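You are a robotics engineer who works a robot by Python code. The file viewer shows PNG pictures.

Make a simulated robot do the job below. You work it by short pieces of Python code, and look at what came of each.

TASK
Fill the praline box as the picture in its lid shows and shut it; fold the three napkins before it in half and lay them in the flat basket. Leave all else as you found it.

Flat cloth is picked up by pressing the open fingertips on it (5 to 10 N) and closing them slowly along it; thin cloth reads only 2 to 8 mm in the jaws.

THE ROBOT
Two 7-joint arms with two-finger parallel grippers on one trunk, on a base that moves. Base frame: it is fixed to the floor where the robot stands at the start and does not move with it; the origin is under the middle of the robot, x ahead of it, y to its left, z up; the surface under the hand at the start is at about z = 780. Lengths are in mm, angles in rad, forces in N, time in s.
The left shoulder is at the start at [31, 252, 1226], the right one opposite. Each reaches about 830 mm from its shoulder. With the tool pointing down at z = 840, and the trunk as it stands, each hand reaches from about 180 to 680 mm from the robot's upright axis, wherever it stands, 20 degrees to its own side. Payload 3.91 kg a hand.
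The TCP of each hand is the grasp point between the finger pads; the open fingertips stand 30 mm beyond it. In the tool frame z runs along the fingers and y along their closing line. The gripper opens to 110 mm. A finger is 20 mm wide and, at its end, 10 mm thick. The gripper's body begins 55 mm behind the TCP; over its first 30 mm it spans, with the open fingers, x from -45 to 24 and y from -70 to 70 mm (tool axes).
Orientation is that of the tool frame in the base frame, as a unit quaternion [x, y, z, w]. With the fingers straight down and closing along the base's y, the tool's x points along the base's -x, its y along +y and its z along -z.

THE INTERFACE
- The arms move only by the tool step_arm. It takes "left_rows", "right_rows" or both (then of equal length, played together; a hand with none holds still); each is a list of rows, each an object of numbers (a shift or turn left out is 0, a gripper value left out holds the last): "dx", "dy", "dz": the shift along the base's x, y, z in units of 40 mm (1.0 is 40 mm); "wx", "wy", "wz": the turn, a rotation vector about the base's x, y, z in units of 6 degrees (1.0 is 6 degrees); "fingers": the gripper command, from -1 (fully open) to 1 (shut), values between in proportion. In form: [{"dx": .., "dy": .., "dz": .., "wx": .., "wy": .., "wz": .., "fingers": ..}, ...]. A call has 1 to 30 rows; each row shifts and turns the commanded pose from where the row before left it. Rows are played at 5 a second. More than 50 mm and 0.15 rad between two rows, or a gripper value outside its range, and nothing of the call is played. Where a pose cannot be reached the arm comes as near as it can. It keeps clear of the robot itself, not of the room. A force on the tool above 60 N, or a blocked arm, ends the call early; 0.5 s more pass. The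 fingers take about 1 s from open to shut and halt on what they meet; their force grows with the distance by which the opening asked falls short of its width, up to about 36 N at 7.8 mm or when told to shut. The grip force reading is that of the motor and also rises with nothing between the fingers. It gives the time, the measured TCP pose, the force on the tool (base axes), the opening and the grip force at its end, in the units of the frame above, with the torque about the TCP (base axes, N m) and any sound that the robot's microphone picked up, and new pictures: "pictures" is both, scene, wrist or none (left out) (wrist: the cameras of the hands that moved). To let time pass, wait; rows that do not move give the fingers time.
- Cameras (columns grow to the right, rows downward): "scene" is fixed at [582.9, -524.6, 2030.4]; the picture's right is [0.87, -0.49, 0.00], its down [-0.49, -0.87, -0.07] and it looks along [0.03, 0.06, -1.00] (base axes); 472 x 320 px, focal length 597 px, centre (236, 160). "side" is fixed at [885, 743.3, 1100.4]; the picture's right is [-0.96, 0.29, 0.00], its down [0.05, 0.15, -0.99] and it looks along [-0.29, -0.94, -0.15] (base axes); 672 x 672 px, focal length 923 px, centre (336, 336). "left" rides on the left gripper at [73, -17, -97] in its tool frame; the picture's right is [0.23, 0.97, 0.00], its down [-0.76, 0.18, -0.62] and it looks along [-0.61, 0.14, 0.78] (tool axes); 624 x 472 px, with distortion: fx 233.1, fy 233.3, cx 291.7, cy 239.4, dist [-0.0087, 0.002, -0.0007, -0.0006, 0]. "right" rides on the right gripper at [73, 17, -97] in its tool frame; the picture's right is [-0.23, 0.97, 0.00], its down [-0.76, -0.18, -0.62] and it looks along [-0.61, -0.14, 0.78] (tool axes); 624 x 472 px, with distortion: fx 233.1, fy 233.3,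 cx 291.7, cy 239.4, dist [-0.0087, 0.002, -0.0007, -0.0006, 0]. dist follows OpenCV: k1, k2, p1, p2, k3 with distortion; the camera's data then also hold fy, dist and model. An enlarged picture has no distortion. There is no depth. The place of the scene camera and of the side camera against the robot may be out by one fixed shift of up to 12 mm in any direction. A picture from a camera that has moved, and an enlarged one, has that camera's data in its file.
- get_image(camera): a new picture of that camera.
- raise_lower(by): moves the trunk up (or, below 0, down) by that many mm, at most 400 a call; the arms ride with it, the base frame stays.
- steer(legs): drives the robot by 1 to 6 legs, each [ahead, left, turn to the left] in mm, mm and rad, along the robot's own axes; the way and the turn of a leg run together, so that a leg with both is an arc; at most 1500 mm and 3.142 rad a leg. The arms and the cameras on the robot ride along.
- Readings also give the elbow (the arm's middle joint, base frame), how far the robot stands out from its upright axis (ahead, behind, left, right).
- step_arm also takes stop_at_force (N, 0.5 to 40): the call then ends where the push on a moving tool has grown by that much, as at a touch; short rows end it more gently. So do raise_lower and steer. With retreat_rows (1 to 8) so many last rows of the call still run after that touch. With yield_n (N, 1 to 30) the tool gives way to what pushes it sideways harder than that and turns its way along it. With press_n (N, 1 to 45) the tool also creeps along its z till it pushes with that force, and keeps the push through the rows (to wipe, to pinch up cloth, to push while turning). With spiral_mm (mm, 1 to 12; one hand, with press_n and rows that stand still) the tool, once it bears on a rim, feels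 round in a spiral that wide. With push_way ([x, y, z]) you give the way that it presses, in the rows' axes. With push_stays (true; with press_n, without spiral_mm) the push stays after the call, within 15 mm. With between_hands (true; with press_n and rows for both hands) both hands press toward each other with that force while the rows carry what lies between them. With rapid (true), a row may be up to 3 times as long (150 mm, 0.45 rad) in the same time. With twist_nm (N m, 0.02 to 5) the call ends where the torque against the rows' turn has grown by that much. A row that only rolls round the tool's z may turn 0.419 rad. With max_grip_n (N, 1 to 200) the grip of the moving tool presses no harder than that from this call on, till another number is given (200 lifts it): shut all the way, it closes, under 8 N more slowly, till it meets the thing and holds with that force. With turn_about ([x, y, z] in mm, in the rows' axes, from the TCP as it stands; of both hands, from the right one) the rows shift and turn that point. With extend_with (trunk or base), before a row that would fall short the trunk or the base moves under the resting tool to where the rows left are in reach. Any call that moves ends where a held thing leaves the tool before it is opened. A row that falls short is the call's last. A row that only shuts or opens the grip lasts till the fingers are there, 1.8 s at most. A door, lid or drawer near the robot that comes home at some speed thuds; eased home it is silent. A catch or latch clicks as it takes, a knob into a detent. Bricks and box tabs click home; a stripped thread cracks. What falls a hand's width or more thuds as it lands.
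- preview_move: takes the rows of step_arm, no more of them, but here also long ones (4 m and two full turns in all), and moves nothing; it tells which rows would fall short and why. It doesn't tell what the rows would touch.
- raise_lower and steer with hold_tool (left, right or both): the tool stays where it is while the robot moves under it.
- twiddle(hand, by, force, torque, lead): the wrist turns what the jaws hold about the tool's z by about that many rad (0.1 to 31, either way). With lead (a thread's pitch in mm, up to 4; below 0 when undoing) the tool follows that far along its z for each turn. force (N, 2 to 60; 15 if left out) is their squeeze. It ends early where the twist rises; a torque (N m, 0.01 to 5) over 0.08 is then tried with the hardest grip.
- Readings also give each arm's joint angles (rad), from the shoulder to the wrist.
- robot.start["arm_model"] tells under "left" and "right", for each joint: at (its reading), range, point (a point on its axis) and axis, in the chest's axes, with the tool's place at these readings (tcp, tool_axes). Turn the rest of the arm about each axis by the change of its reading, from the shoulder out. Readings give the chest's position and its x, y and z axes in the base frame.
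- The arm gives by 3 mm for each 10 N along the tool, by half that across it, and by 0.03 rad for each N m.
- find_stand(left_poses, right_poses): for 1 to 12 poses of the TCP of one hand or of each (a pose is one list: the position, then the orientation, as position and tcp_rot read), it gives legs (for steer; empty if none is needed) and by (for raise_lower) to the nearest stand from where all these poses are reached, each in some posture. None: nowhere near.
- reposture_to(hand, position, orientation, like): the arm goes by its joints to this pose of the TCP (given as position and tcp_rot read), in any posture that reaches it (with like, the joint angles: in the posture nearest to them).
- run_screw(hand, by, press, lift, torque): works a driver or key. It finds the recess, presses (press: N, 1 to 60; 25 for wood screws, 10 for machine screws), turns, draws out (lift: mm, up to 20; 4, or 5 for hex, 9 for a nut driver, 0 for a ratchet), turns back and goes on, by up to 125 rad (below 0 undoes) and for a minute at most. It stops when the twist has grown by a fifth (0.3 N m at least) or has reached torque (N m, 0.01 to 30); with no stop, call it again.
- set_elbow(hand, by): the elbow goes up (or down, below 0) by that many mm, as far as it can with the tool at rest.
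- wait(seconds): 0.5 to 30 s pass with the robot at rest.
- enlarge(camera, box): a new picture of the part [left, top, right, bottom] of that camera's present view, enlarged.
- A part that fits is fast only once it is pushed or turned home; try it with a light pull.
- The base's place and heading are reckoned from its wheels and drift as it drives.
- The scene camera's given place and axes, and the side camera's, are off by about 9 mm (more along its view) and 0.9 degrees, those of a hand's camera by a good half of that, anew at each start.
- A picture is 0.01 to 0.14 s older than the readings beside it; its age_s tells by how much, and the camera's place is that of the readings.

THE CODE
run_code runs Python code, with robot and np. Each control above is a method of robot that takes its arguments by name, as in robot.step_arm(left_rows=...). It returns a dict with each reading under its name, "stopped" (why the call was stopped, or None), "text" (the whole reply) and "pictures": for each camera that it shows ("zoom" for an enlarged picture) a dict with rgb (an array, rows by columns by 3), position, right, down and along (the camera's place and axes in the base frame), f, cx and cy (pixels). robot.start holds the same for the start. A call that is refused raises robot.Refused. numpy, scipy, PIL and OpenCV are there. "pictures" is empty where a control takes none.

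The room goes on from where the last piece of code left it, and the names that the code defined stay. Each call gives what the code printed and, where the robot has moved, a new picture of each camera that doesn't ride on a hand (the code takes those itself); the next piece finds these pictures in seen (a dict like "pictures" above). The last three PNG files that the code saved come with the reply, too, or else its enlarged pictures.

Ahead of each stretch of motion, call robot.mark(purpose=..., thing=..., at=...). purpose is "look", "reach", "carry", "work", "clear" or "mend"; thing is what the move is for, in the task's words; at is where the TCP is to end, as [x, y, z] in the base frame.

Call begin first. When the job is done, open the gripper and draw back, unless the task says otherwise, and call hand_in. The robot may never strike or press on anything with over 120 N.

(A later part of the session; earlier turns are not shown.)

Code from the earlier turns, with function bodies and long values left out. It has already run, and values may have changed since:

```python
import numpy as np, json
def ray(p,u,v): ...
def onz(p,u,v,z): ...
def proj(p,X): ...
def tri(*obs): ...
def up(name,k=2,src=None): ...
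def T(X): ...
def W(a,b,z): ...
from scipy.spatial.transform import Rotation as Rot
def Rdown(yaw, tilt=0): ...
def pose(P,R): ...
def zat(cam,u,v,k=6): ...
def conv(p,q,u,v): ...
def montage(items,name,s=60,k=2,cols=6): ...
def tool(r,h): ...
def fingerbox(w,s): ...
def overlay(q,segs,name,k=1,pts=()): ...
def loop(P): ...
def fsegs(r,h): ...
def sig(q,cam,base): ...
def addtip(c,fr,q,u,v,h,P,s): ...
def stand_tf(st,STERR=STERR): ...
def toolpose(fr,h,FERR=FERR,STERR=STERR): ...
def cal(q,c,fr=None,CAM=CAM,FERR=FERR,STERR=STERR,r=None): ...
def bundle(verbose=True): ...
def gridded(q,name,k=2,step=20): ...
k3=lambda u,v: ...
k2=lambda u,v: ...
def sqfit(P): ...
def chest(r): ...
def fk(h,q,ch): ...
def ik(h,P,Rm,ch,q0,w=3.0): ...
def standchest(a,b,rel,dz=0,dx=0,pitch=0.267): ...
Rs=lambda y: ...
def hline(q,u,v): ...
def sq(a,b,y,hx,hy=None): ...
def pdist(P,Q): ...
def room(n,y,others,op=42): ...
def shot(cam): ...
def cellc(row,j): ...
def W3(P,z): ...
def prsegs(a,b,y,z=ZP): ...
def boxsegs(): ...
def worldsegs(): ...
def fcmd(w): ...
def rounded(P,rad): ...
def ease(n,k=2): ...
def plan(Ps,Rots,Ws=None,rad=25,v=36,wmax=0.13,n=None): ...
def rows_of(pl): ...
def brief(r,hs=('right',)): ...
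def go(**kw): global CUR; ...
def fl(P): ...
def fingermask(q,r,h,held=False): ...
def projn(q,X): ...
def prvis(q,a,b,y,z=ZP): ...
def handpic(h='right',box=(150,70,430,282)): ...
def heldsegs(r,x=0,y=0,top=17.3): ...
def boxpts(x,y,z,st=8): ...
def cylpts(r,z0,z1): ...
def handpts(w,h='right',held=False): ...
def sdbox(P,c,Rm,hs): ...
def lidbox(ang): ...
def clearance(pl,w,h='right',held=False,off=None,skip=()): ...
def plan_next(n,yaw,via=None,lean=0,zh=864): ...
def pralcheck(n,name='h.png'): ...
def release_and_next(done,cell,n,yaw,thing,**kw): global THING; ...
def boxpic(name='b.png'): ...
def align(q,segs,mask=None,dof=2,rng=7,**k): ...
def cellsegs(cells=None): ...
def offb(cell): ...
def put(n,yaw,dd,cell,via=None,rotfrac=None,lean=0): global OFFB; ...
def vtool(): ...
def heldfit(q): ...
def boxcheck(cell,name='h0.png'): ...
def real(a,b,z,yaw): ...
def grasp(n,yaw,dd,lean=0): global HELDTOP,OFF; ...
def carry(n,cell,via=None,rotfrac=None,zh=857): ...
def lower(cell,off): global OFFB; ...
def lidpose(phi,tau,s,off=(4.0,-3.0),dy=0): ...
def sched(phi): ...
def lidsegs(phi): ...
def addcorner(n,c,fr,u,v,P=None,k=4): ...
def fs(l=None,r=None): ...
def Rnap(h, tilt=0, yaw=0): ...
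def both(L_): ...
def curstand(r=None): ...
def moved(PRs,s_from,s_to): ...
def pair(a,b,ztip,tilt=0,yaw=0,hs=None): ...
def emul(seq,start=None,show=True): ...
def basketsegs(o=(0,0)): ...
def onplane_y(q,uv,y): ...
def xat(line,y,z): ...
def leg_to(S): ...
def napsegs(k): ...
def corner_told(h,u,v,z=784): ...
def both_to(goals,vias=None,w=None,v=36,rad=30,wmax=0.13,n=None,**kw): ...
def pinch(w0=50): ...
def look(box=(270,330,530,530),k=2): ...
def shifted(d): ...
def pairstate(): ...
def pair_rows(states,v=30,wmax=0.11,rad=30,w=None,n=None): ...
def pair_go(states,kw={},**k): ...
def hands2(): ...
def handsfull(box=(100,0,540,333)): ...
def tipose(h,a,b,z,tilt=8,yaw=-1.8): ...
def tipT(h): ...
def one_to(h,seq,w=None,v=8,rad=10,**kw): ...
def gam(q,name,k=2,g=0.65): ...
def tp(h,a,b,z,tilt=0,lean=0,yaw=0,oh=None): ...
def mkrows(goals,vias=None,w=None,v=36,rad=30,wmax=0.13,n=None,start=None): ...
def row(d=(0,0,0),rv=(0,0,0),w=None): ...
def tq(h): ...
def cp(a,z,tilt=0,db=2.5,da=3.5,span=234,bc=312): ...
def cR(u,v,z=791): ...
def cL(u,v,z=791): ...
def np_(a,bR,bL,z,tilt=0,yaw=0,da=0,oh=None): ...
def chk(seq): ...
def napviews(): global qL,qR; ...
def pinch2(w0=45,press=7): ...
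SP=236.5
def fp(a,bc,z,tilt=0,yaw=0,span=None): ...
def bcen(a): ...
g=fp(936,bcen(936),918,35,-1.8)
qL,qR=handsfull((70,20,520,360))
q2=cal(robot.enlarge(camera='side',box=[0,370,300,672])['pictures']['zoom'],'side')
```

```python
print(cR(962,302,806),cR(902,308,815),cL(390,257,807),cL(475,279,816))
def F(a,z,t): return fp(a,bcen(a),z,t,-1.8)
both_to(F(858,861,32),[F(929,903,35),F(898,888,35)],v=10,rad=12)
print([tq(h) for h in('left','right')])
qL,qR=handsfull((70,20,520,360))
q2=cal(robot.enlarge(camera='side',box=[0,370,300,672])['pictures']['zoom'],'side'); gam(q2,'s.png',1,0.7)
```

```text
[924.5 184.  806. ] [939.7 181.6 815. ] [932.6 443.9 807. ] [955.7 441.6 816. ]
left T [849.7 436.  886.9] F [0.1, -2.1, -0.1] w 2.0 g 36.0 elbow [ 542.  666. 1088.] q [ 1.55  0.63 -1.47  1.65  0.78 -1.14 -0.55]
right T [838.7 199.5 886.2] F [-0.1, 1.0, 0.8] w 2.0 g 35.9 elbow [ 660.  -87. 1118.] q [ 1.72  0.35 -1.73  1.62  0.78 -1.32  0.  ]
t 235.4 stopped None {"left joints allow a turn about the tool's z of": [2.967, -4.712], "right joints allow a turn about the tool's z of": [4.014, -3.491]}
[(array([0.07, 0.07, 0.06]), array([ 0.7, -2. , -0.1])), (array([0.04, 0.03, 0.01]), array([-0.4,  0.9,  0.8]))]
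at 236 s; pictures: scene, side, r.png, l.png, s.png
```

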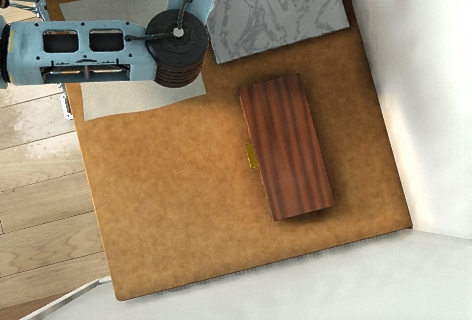

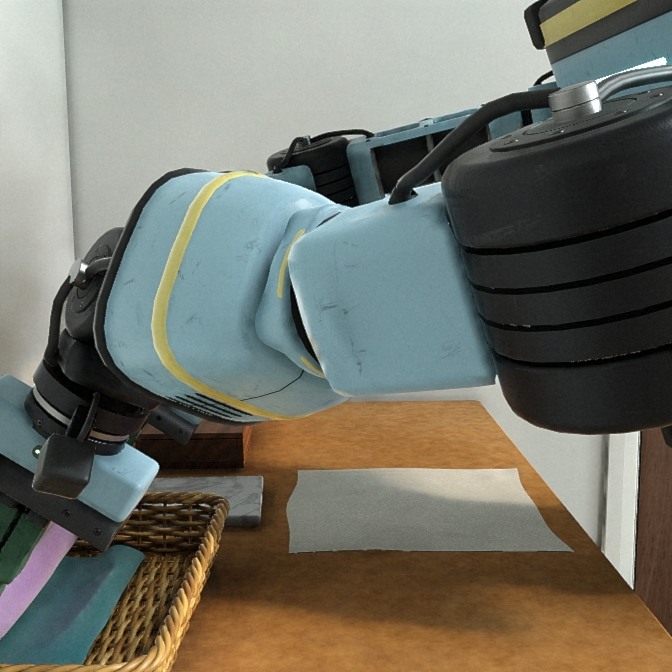

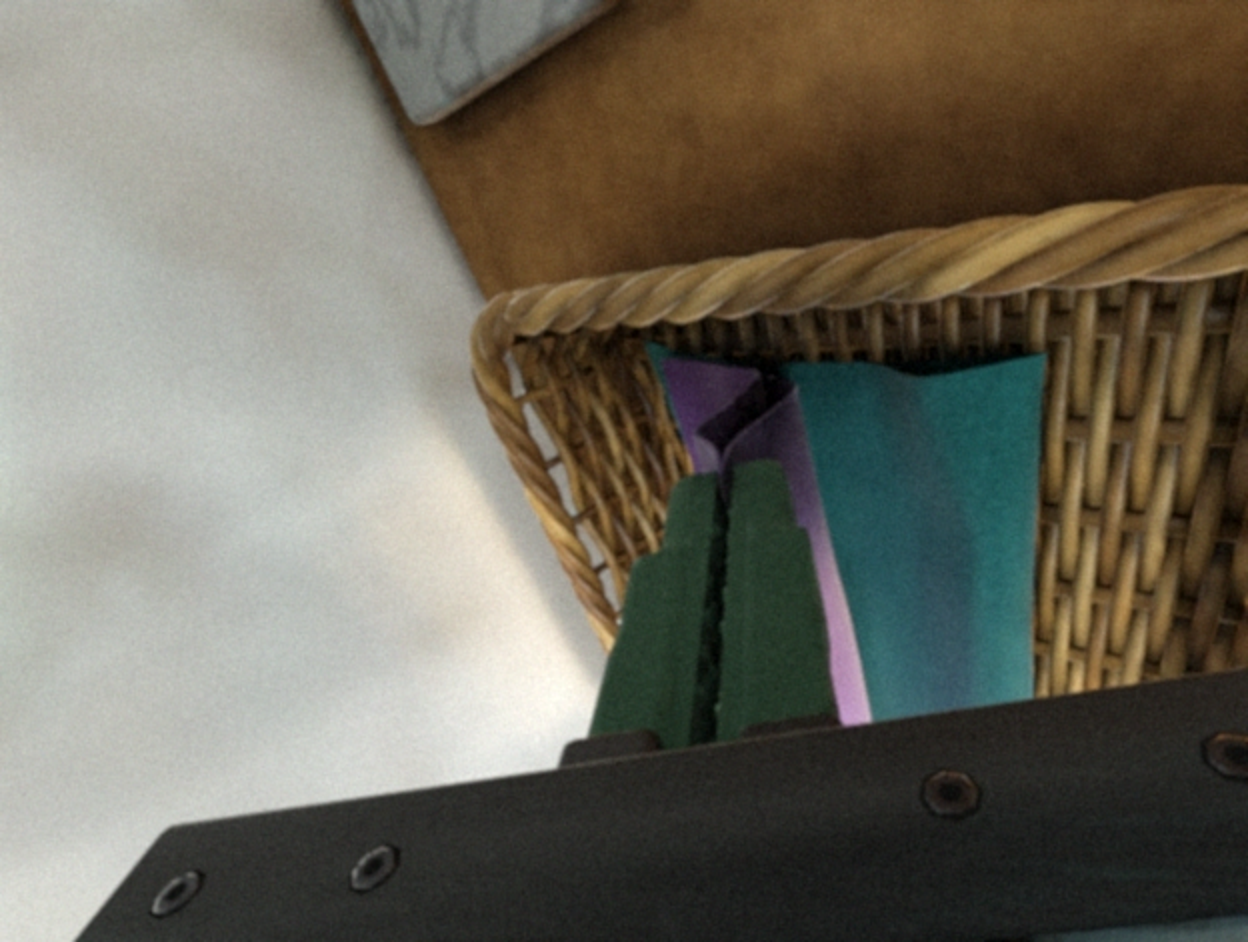

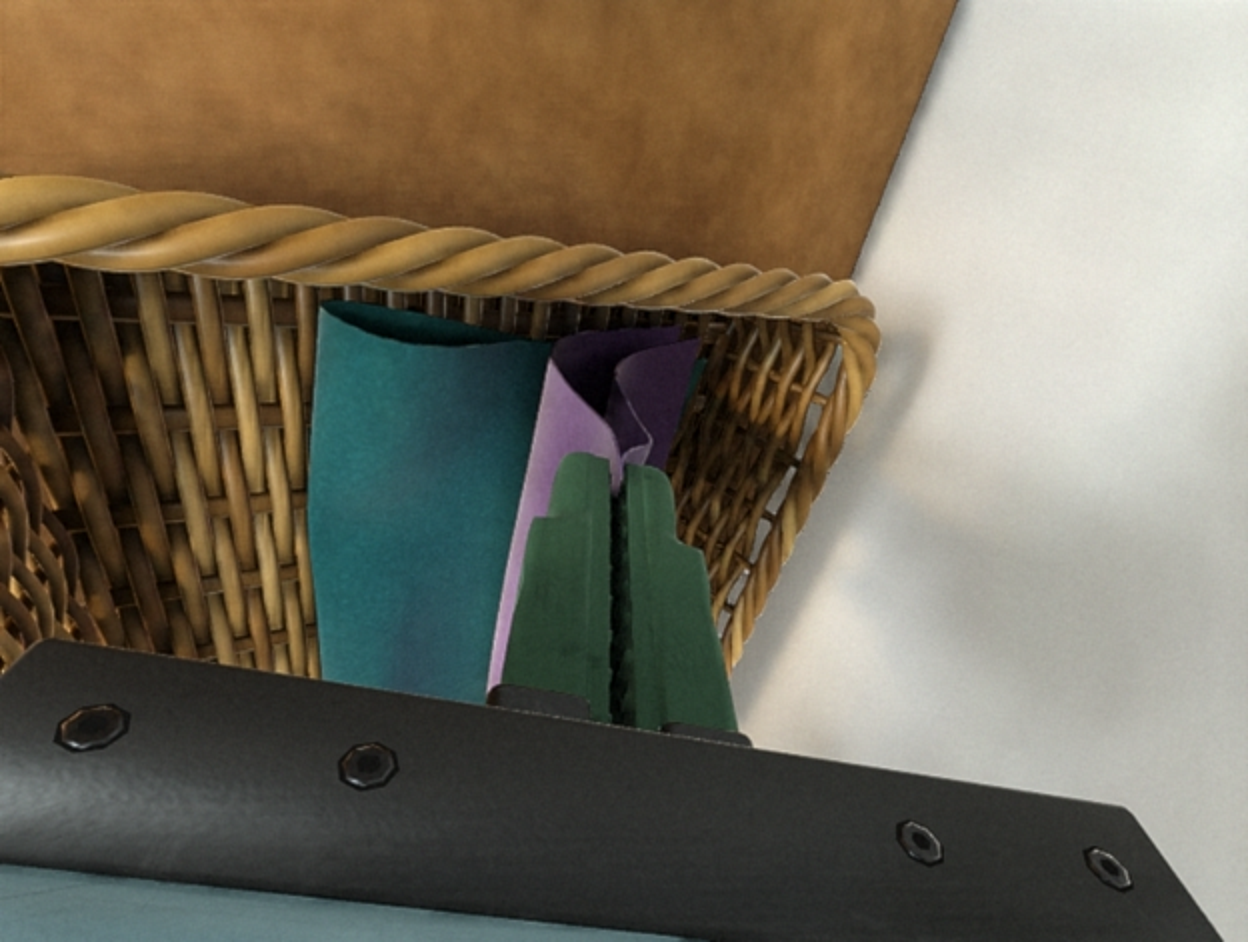

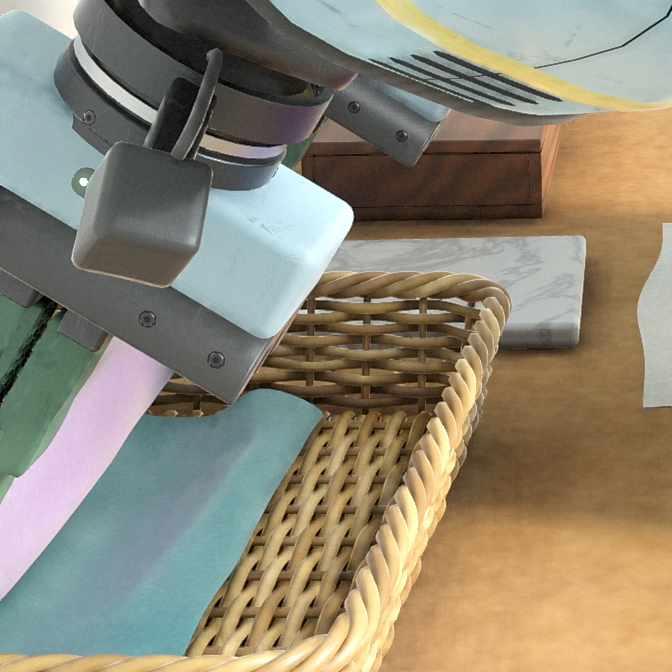

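```python
print(cR(663,360,798),cL(682,327,797),cL(702,340,799),'teal',cR(644,342,793))
both_to(F(816,812,30),[F(833,838,31)],v=10,rad=12)
print([tq(h) for h in('left','right')])
qL,qR=handsfull((100,40,520,355))
q2=cal(robot.enlarge(camera='side',box=[0,370,300,672])['pictures']['zoom'],'side'); gam(q2,'s.png',1,0.7)
for h in('left','right'): print(h,tipT(h).round(1))
```

```text
[922.3 181.  798. ] [927.4 444.8 797. ] [935.4 441.6 799. ] teal [932.9 176.4 793. ]
left T [808.4 436.6 837.9] F [0.0, -1.9, 0.1] w 2.0 g 35.8 elbow [ 524.  675. 1064.] q [ 1.46  0.67 -1.5   1.72  0.7  -1.13 -0.47]
right T [798.5 199.9 838. ] F [-0.3, 1.4, 0.5] w 2.0 g 36.0 elbow [ 652.  -89. 1089.] q [ 1.63  0.35 -1.76  1.68  0.7  -1.33  0.09]
t 237.8 stopped None {"left joints allow a turn about the tool's z of": [3.142, -4.712], "right joints allow a turn about the tool's z of": [4.014, -3.491]}
[(array([0.06, 0.08, 0.04]), array([ 0.5, -1.8,  0.1])), (array([ 0.01, -0.04,  0.  ]), array([-0.7,  1.3,  0.5]))]
left [819.4 429.2 811.9]
right [812.6 192.4 812. ]
at 238 s; pictures: scene, side, r.png, l.png, s.png
```

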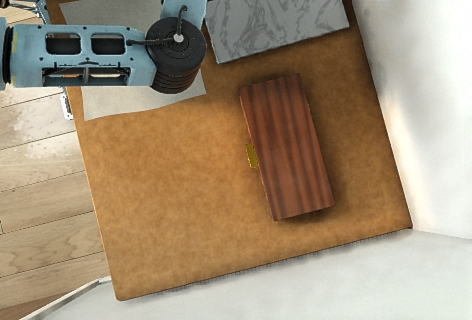

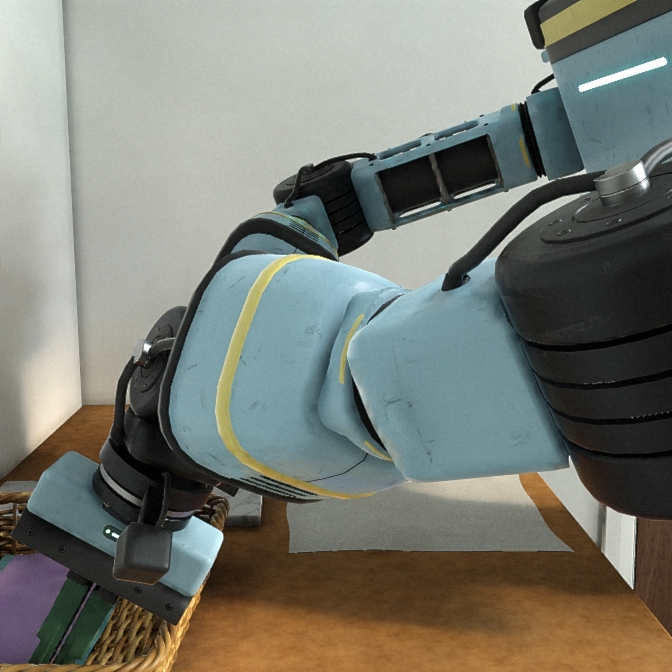

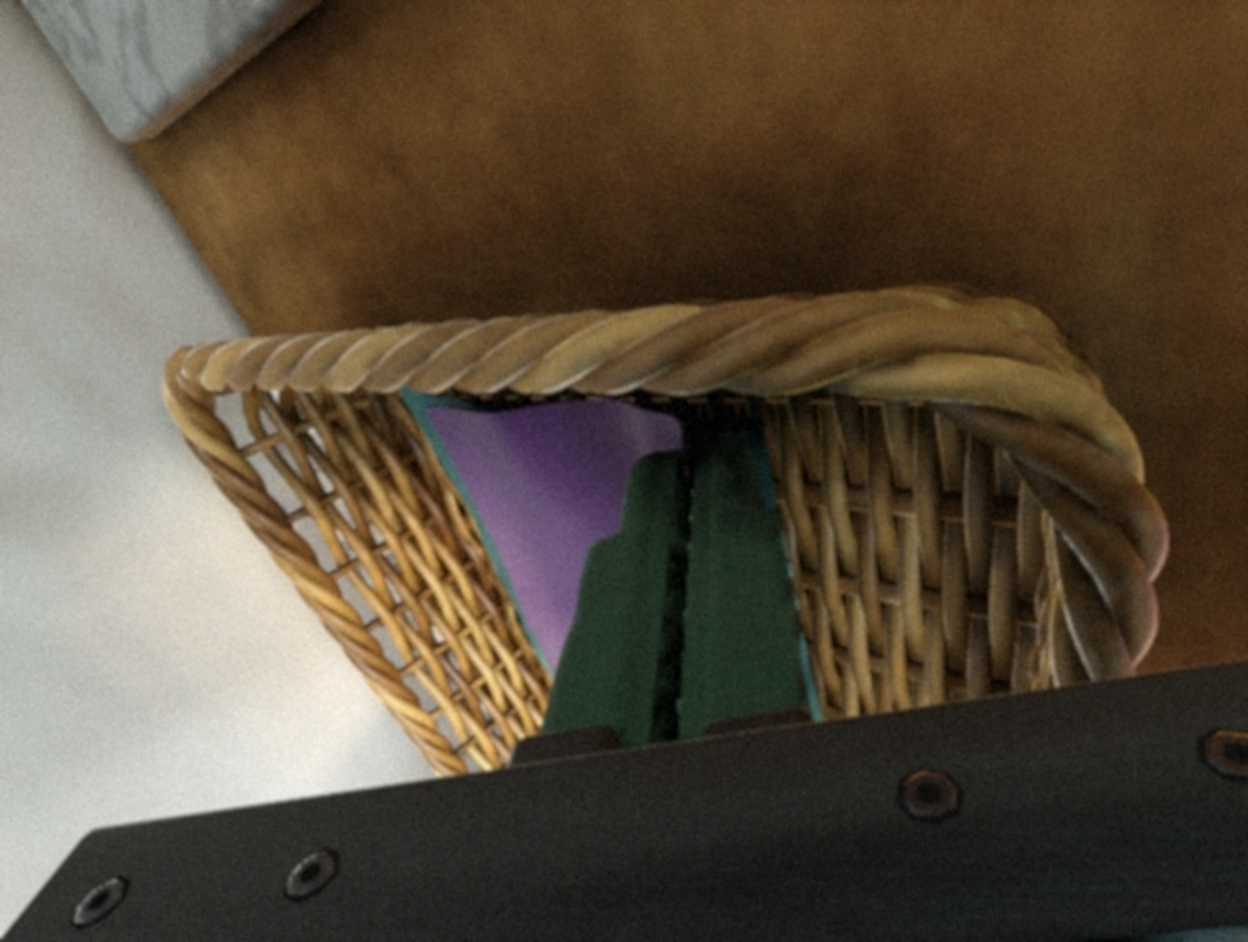

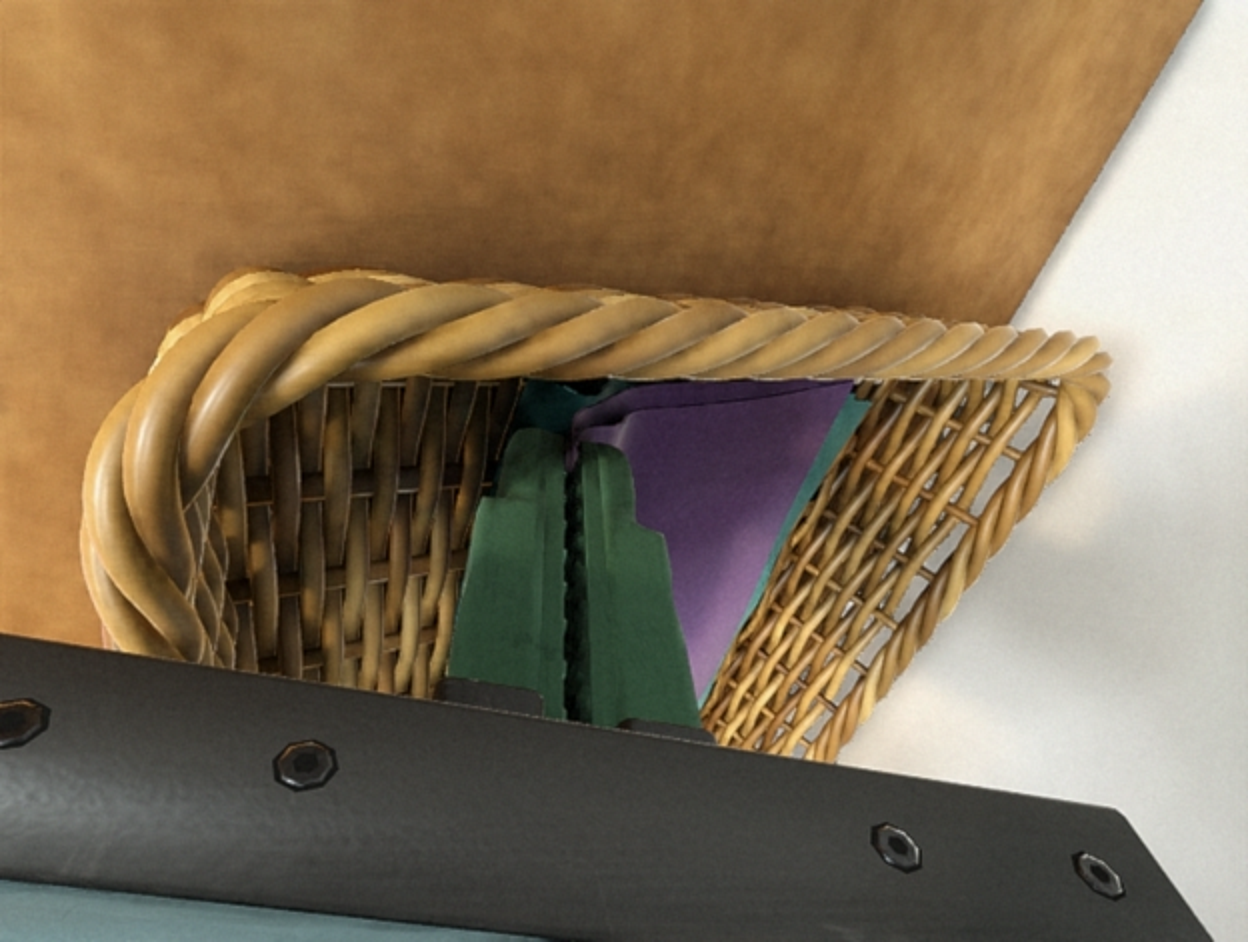

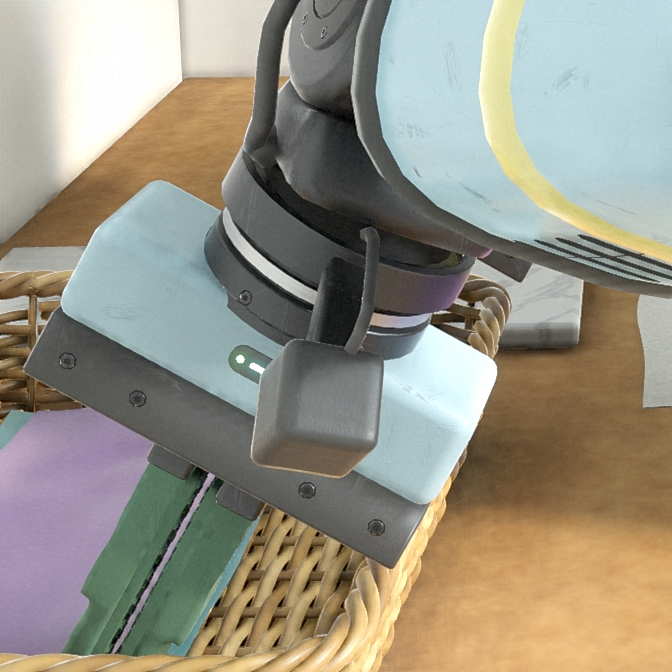

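```python
robot.mark(purpose='clear',thing='purple napkin',at=[float(x) for x in F(791,915,27)['right'][0]])
go(left_rows=[row((0,0,1),w=9),row((-1,0,2),w=16),row((-3,0,5)),row((-6,0,10)),row((-8,0,13)),row((-7,0,13))],right_rows=[row((0,0,1),w=9),row((-1,0,2),w=16),row((-3,0,5)),row((-6,0,10)),row((-8,0,13)),row((-7,0,13))])
CUR=robot.raise_lower(by=60); brief(CUR,('left','right'))
for h in('left','right'): print(h,tipT(h).round(1))
qL,qR=handsfull((100,0,560,345))
q2=cal(robot.enlarge(camera='side',box=[0,370,300,672])['pictures']['zoom'],'side'); gam(q2,'s.png',1,0.7)
```

```text
left T [784.  436.7 881.3] F [0.3, -0.9, -0.2] w 15.8 g 0.0 elbow [ 518.  693. 1085.] q [ 1.52  0.74 -1.49  1.89  0.74 -1.23 -0.42]
right T [773.7 199.7 881.9] F [-0.7, -0.2, 1.0] w 15.8 g 0.2 elbow [ 657.  -99. 1111.] q [ 1.7   0.38 -1.74  1.84  0.76 -1.44  0.14]
t 239.5 stopped None {"left joints allow a turn about the tool's z of": [3.142, -4.712], "right joints allow a turn about the tool's z of": [4.014, -3.665]}
left T [783.7 436.3 939.5] F [0.5, -1.1, 0.5] w 15.8 g 0.0 elbow [ 475.  662. 1102.] q [ 1.1   0.63 -1.2   1.72  0.69 -1.29 -0.66]
right T [773.  199.4 940.5] F [-0.8, 0.6, 0.4] w 15.8 g 0.0 elbow [ 590.  -93. 1101.] q [ 1.2   0.34 -1.38  1.68  0.57 -1.53 -0.18]
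t 240.8 stopped None {}
left [794.7 428.8 913.5]
right [787.  191.8 914.5]
at 241 s; pictures: scene, side, r.png, l.png, s.png
```

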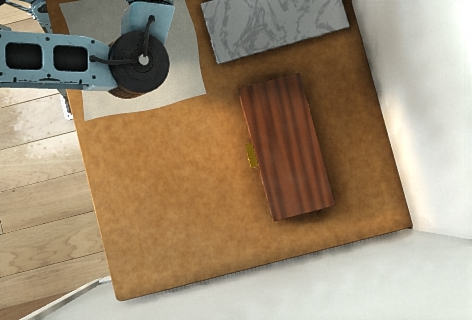

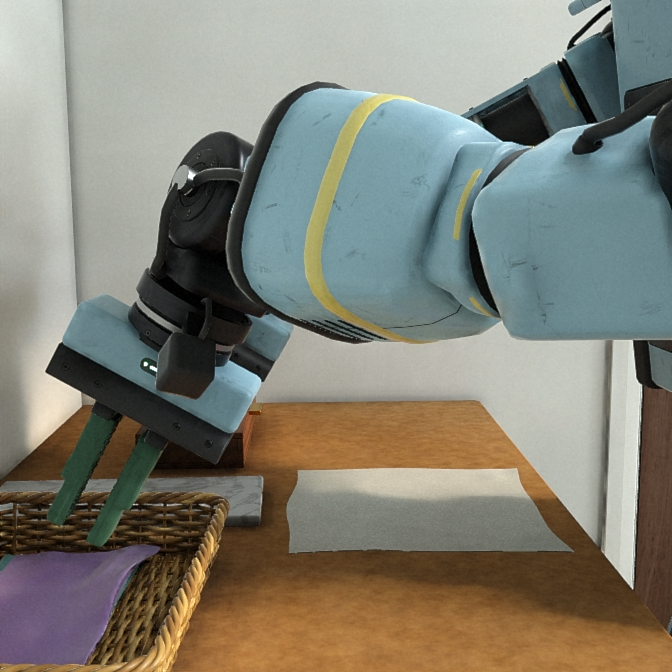

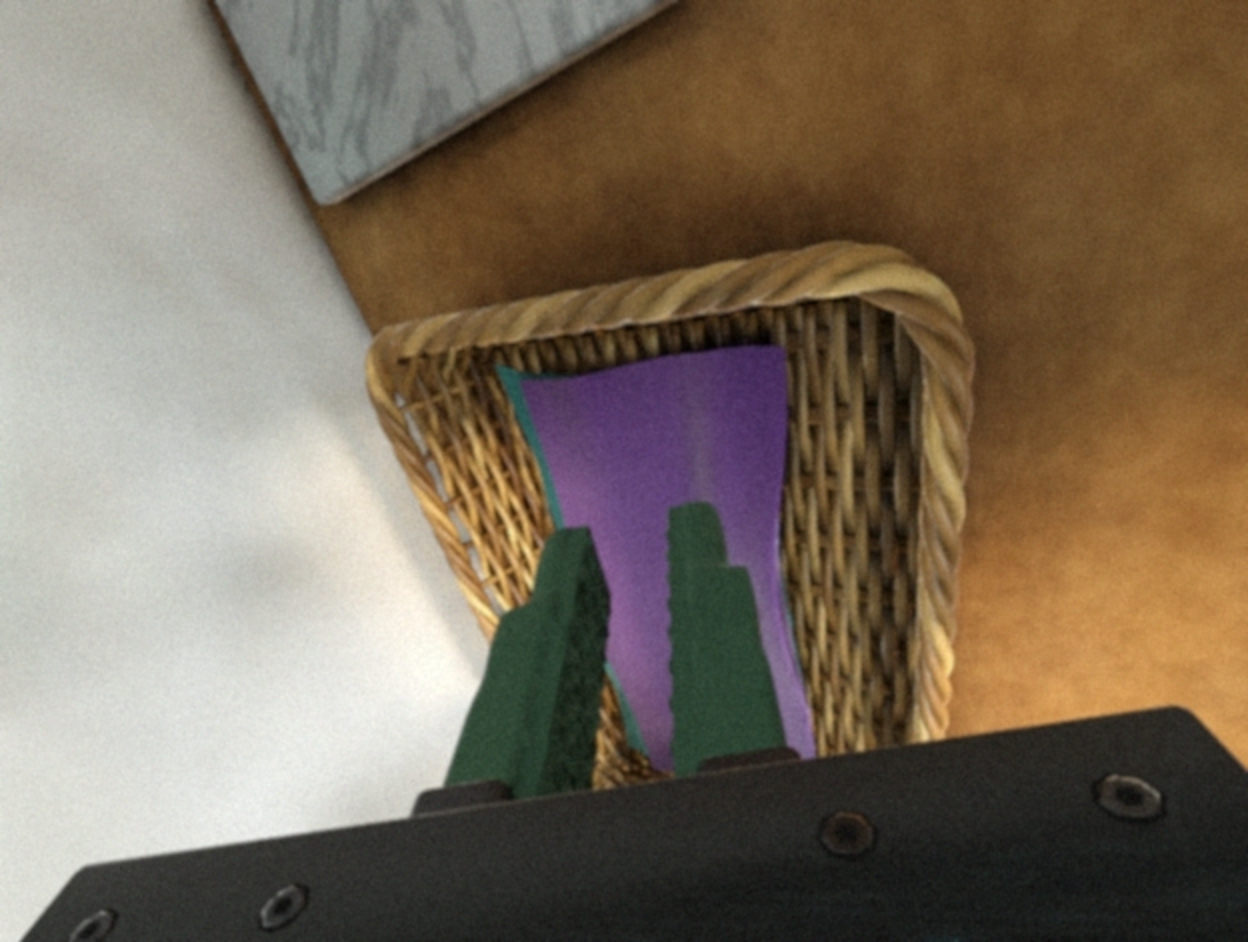

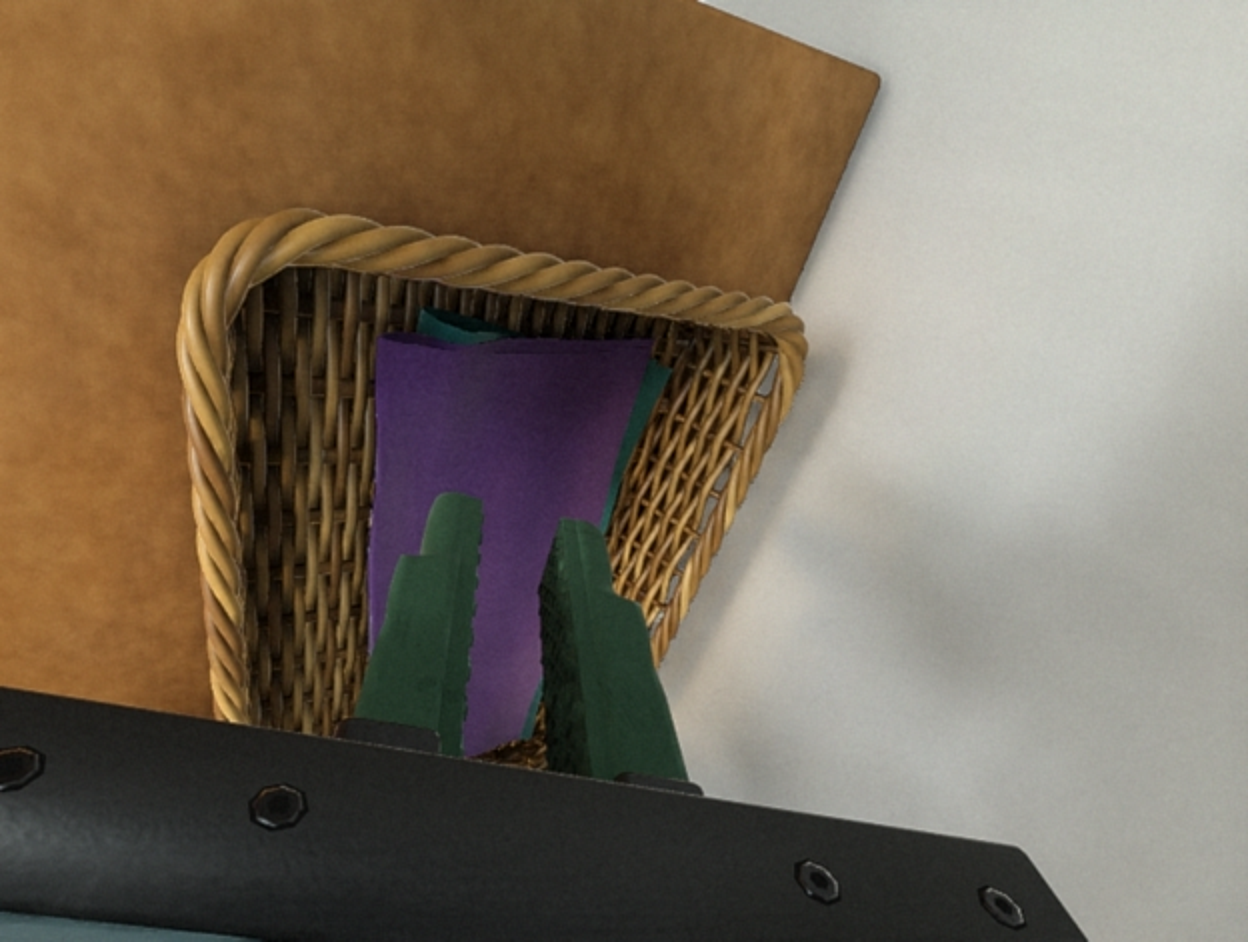

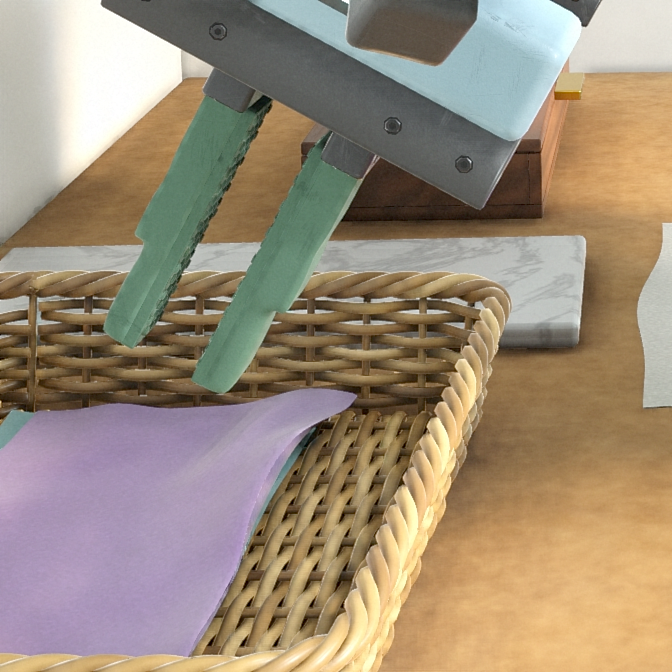

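```python
print('purple',cR(521,382,798),cR(784,346,805),cL(652,339,798),cL(379,335,805))
seq=[np_(640,-20,213,900,8),np_(549,-94,139,820),np_(549,-94,139,784),fp(552,22,895,0,0,233),fp(620,130,960,6,0,233),fp(730,270,978,22,-1,233),fp(820,312,975,30,-1.8,233),fp(930,307,925,35,-1.8,233),fp(858,309,868,32,-1.8,233),fp(816,311,818,30,-1.8,233)]
print(chk(seq))
ch=(np.array(CUR['chest position']),np.array(CUR['chest axes']).T)
qs={h:np.array(CUR[h+'_joint angles']) for h in('left','right')}; last={h:tool(CUR,h) for h in qs}
for pp in seq:
    line=''
    for h in qs:
        P,R_=pp[h]; p0,r0=last[h]; last[h]=(P,R_)
        for t in(.25,.5,.75,1): qs[h],e=ik(h,p0+(P-p0)*t,(Rot.from_rotvec((R_*r0.inv()).as_rotvec()*t)*r0).as_matrix(),ch,qs[h],w=1)
        line+=f" {h[0]} {qs[h].round(2)} e{e:.0f} el{T(fk(h,qs[h],ch)[2][3]).round()}"
    print(line)
```

```text
purple [920.4 184.1 798. ] [794.3 181.5 805. ] [926.2 446.1 798. ] [803.4 441.2 805. ]
every row is in reach
 l [ 1.07  0.14 -1.29  1.74  0.81 -1.78 -0.26] e0 el[ 521.  509. 1062.] r [ 1.05  1.04 -1.28  2.21  1.   -1.48 -0.34] e0 el[ 481. -292. 1143.]
 l [ 0.9  -0.04 -1.43  1.6   0.75 -1.71 -0.15] e0 el[ 486.  447. 1018.] r [ 0.84  1.27 -1.4   2.23  0.94 -1.22 -0.42] e0 el[ 413. -335. 1162.]
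 l [ 0.86 -0.04 -1.46  1.52  0.71 -1.63 -0.19] e0 el[ 477.  445. 1009.] r [ 0.79  1.22 -1.43  2.15  0.87 -1.16 -0.42] e0 el[ 417. -328. 1144.]
 l [ 0.98 -0.06 -1.34  1.72  0.84 -1.88 -0.09] e0 el[ 506.  440. 1039.] r [ 0.95  1.36 -1.31  2.38  1.11 -1.35 -0.43] e0 el[ 405. -346. 1194.]
 l [ 1.1   0.21 -1.18  1.92  0.94 -1.95 -0.22] e0 el[ 525.  533. 1073.] r [ 1.17  0.96 -1.24  2.31  1.16 -1.66 -0.21] e0 el[ 510. -274. 1154.]
 l [ 1.14  0.57 -1.09  1.93  0.82 -1.66 -0.56] e0 el[ 492.  647. 1108.] r [ 1.31  0.49 -1.33  1.96  0.86 -1.7  -0.12] e0 el[ 595. -140. 1140.]
 l [ 1.17  0.57 -1.08  1.67  0.76 -1.41 -0.76] e0 el[ 496.  648. 1117.] r [ 1.36  0.33 -1.38  1.63  0.72 -1.55 -0.21] e0 el[ 611.  -87. 1148.]
 l [ 1.22  0.32 -1.11  1.08  0.7  -1.07 -0.97] e0 el[ 536.  574. 1115.] r [ 1.35  0.19 -1.41  1.11  0.65 -1.2  -0.41] e0 el[ 613.  -40. 1141.]
 l [ 1.07  0.46 -1.14  1.35  0.62 -1.11 -0.82] e0 el[ 496.  612. 1079.] r [ 1.23  0.26 -1.46  1.34  0.58 -1.27 -0.25] e0 el[ 596.  -66. 1106.]
 l [ 0.97  0.5  -1.17  1.42  0.57 -1.08 -0.76] e0 el[ 471.  623. 1057.] r [ 1.14  0.27 -1.5   1.38  0.51 -1.26 -0.17] e0 el[ 581.  -69. 1079.]
at 241 s; pictures: scene, side
```

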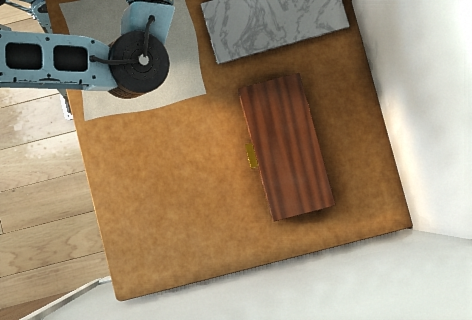

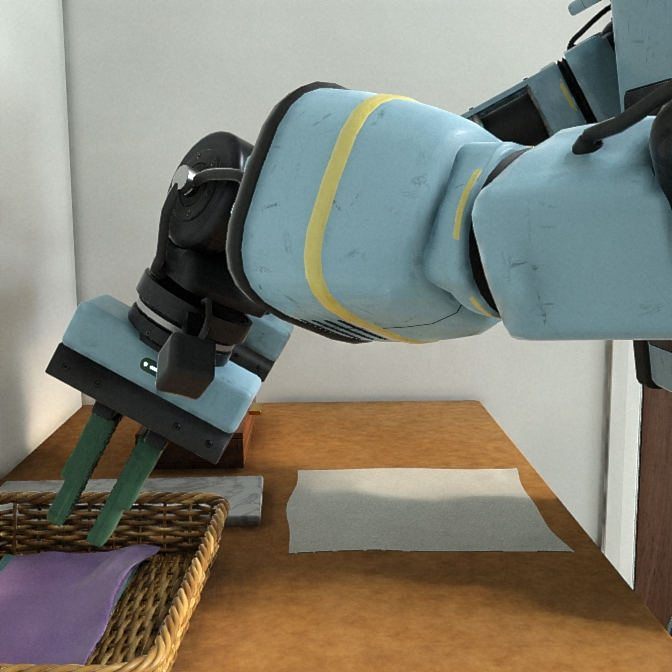

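```python
g=np_(549,-94,139,820)
robot.mark(purpose='reach',thing='white napkin',at=[float(x) for x in g['right'][0]])
both_to(g,[np_(600,-45,188,885,5)],w=[42,45],v=40,rad=50)
napviews()
for h in('left','right'): print(h,tipT(h).round(1))
```

```text
left T [553.3 146.  852.5] F [-0.1, 0.0, -0.1] w 43.9 g 0.0 elbow [ 484.  446. 1016.] q [ 0.89 -0.04 -1.41  1.6   0.74 -1.73 -0.16]
right T [550.5 -86.3 852.3] F [-0.7, 0.1, 0.6] w 43.9 g 0.0 elbow [ 410. -335. 1158.] q [ 0.79  1.26 -1.34  2.24  0.94 -1.24 -0.43]
t 244.4 stopped None {"left joints allow a turn about the tool's z of": [3.142, -1.571], "right joints allow a turn about the tool's z of": [3.491, -2.618]}
left [549.3 139.  822.5]
right [549.5 -93.3 822.3]
at 244 s; pictures: scene, side, r.png, l.png
```

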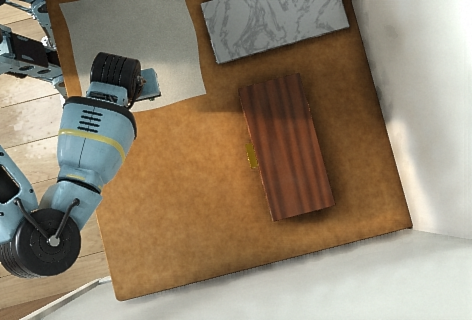

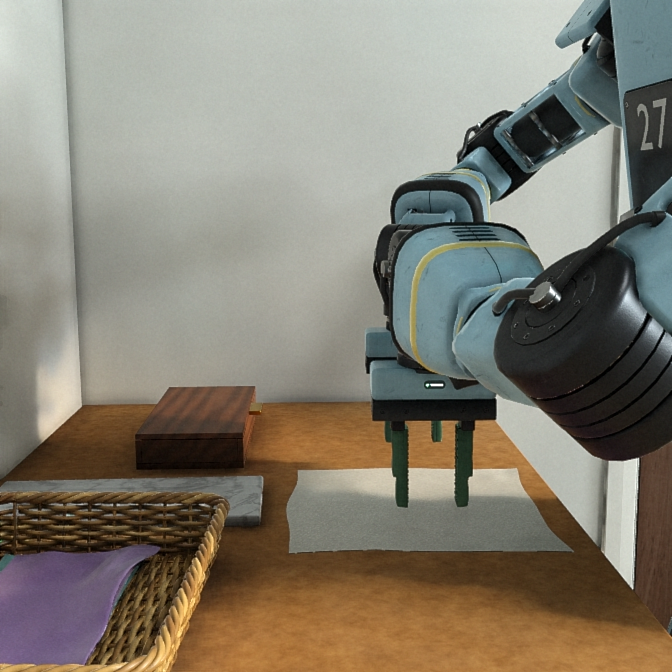

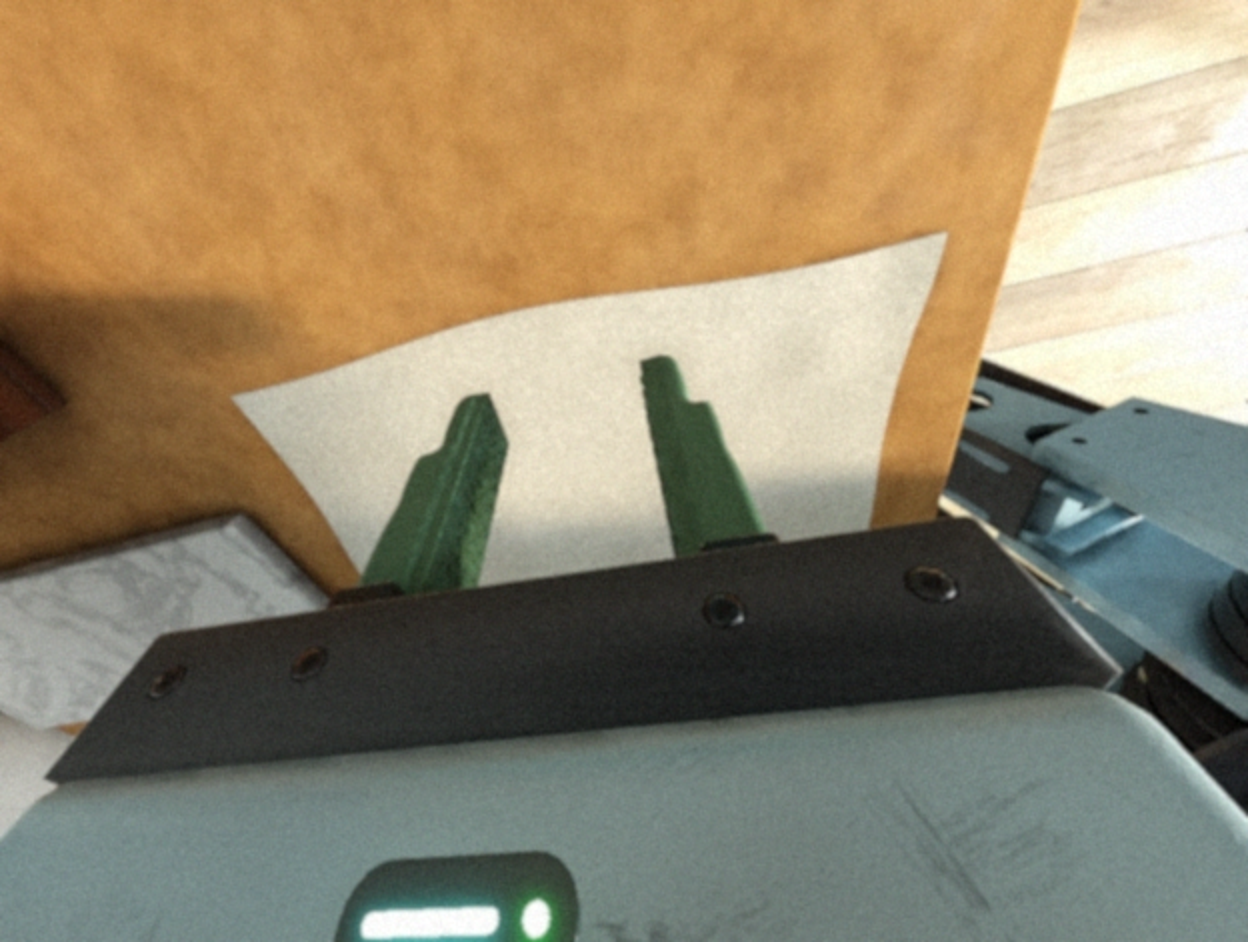

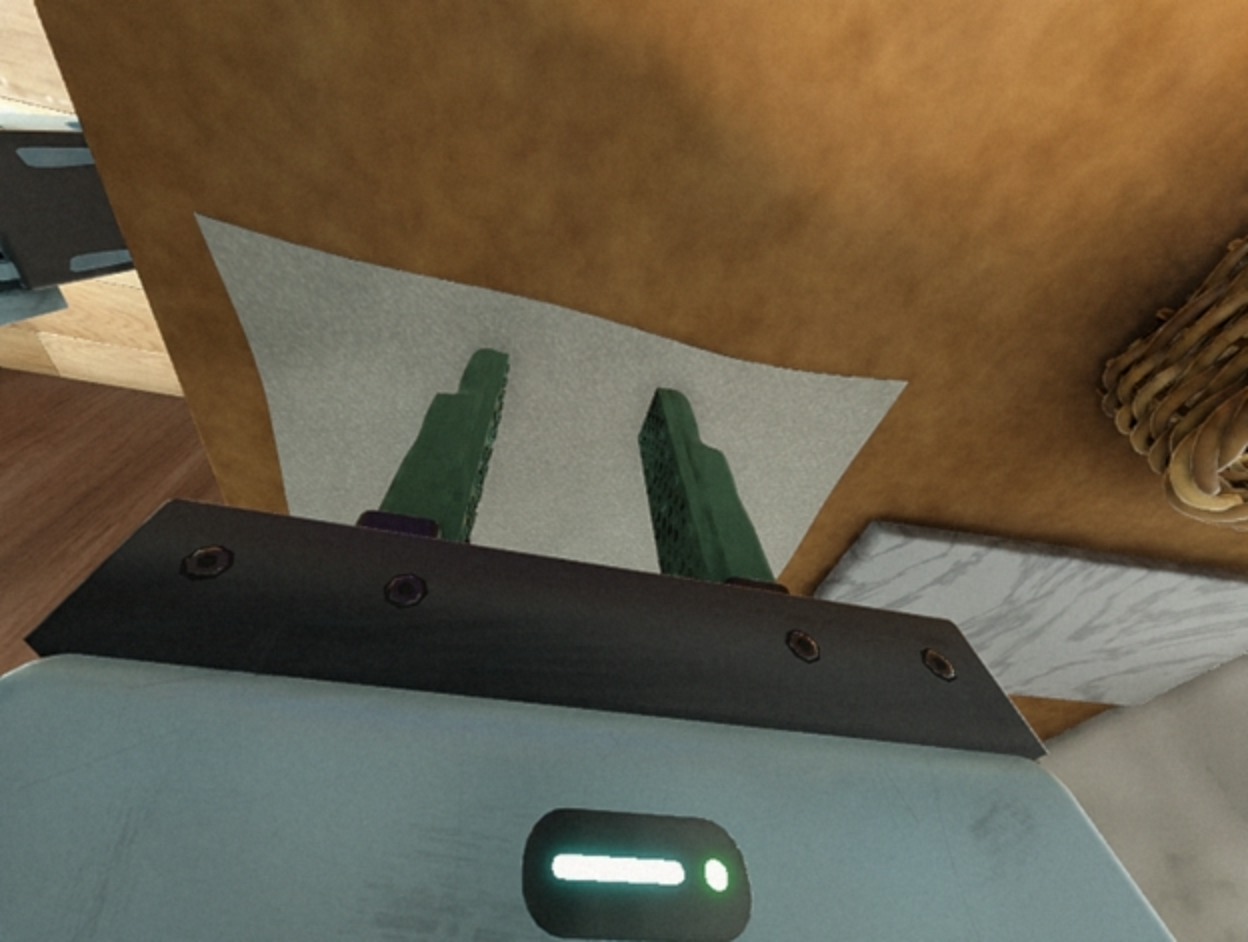

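```python
Z0=783.5
cr=[cR(u,v,Z0) for u,v in[(232,397),(947,232),(450,328),(520,309),(600,295),(680,286)]]; print('R',cr,(cr[0][0]+cr[1][0])/2)
cl=[cL(u,v,Z0) for u,v in[(907,381),(194,212),(720,354),(640,329),(560,306),(480,286)]]; print('L',cl,(cl[0][0]+cl[1][0])/2)
```

```text
R [array([ 685.5, -105.1,  783.5]), array([ 427. , -105.5,  783.5]), array([ 590.6, -111.7,  783.5]), array([ 564.3, -112.6,  783.5]), array([ 536.3, -111. ,  783.5]), array([ 509.6, -107.8,  783.5])] 556.25
L [array([678.8, 156.2, 783.5]), array([423.5, 155.1, 783.5]), array([602.9, 149.6, 783.5]), array([570.7, 151.8, 783.5]), array([540.7, 153.1, 783.5]), array([512.6, 153.4, 783.5])] 551.15
at 244 s; pictures: none, as the robot has not moved
```

```python
g=np_(553.7,-98.5,139,789,da=-2.5)
robot.mark(purpose='reach',thing='white napkin',at=[float(x) for x in g['right'][0]-[0,0,5]])
both_to(g,w=[45],v=14)
pinch2()
print([tq(h) for h in('left','right')])
for h in('left','right'): print(h,tipT(h).round(1))
napviews()
```

```text
left T [555.3 145.9 818.6] F [-0.1, -0.1, -0.2] w 43.9 g 0.1 elbow [ 475.  444. 1009.] q [ 0.86 -0.04 -1.44  1.52  0.71 -1.65 -0.2 ]
right T [557.3 -91.3 819.2] F [-0.7, -0.1, 0.7] w 43.9 g 0.0 elbow [ 415. -329. 1147.] q [ 0.79  1.22 -1.4   2.13  0.9  -1.17 -0.46]
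t 245.6 stopped None {"left joints allow a turn about the tool's z of": [3.142, -1.571], "right joints allow a turn about the tool's z of": [4.712, -2.618]}
left T [555.2 145.3 811.4] F [0.3, 1.1, 6.7] w 0.0 g 27.4 elbow [ 473.  443. 1007.] q [ 0.85 -0.04 -1.45  1.5   0.7  -1.62 -0.21]
right T [557.5 -90.5 813.3] F [-0.5, 0.6, 6.2] w 2.0 g 36.3 elbow [ 416. -327. 1144.] q [ 0.78  1.21 -1.4   2.12  0.9  -1.16 -0.46]
t 251.0 stopped None {'left_mean force': [0.54, 0.22, 6.13], 'right_mean force': [-0.32, -0.02, 6.22], "left joints allow a turn about the tool's z of": [3.142, -1.571], "right joints allow a turn about the tool's z of": [4.712, -2.618]}
[(array([ 0.05, -0.01,  0.02]), array([-0. ,  1.1,  6.7])), (array([ 0.03, -0.06,  0.01]), array([-0.6,  0.4,  6.2]))]
left [551.3 138.2 781.4]
right [556.5 -97.4 783.3]
at 251 s; pictures: scene, side, r.png, l.png
```

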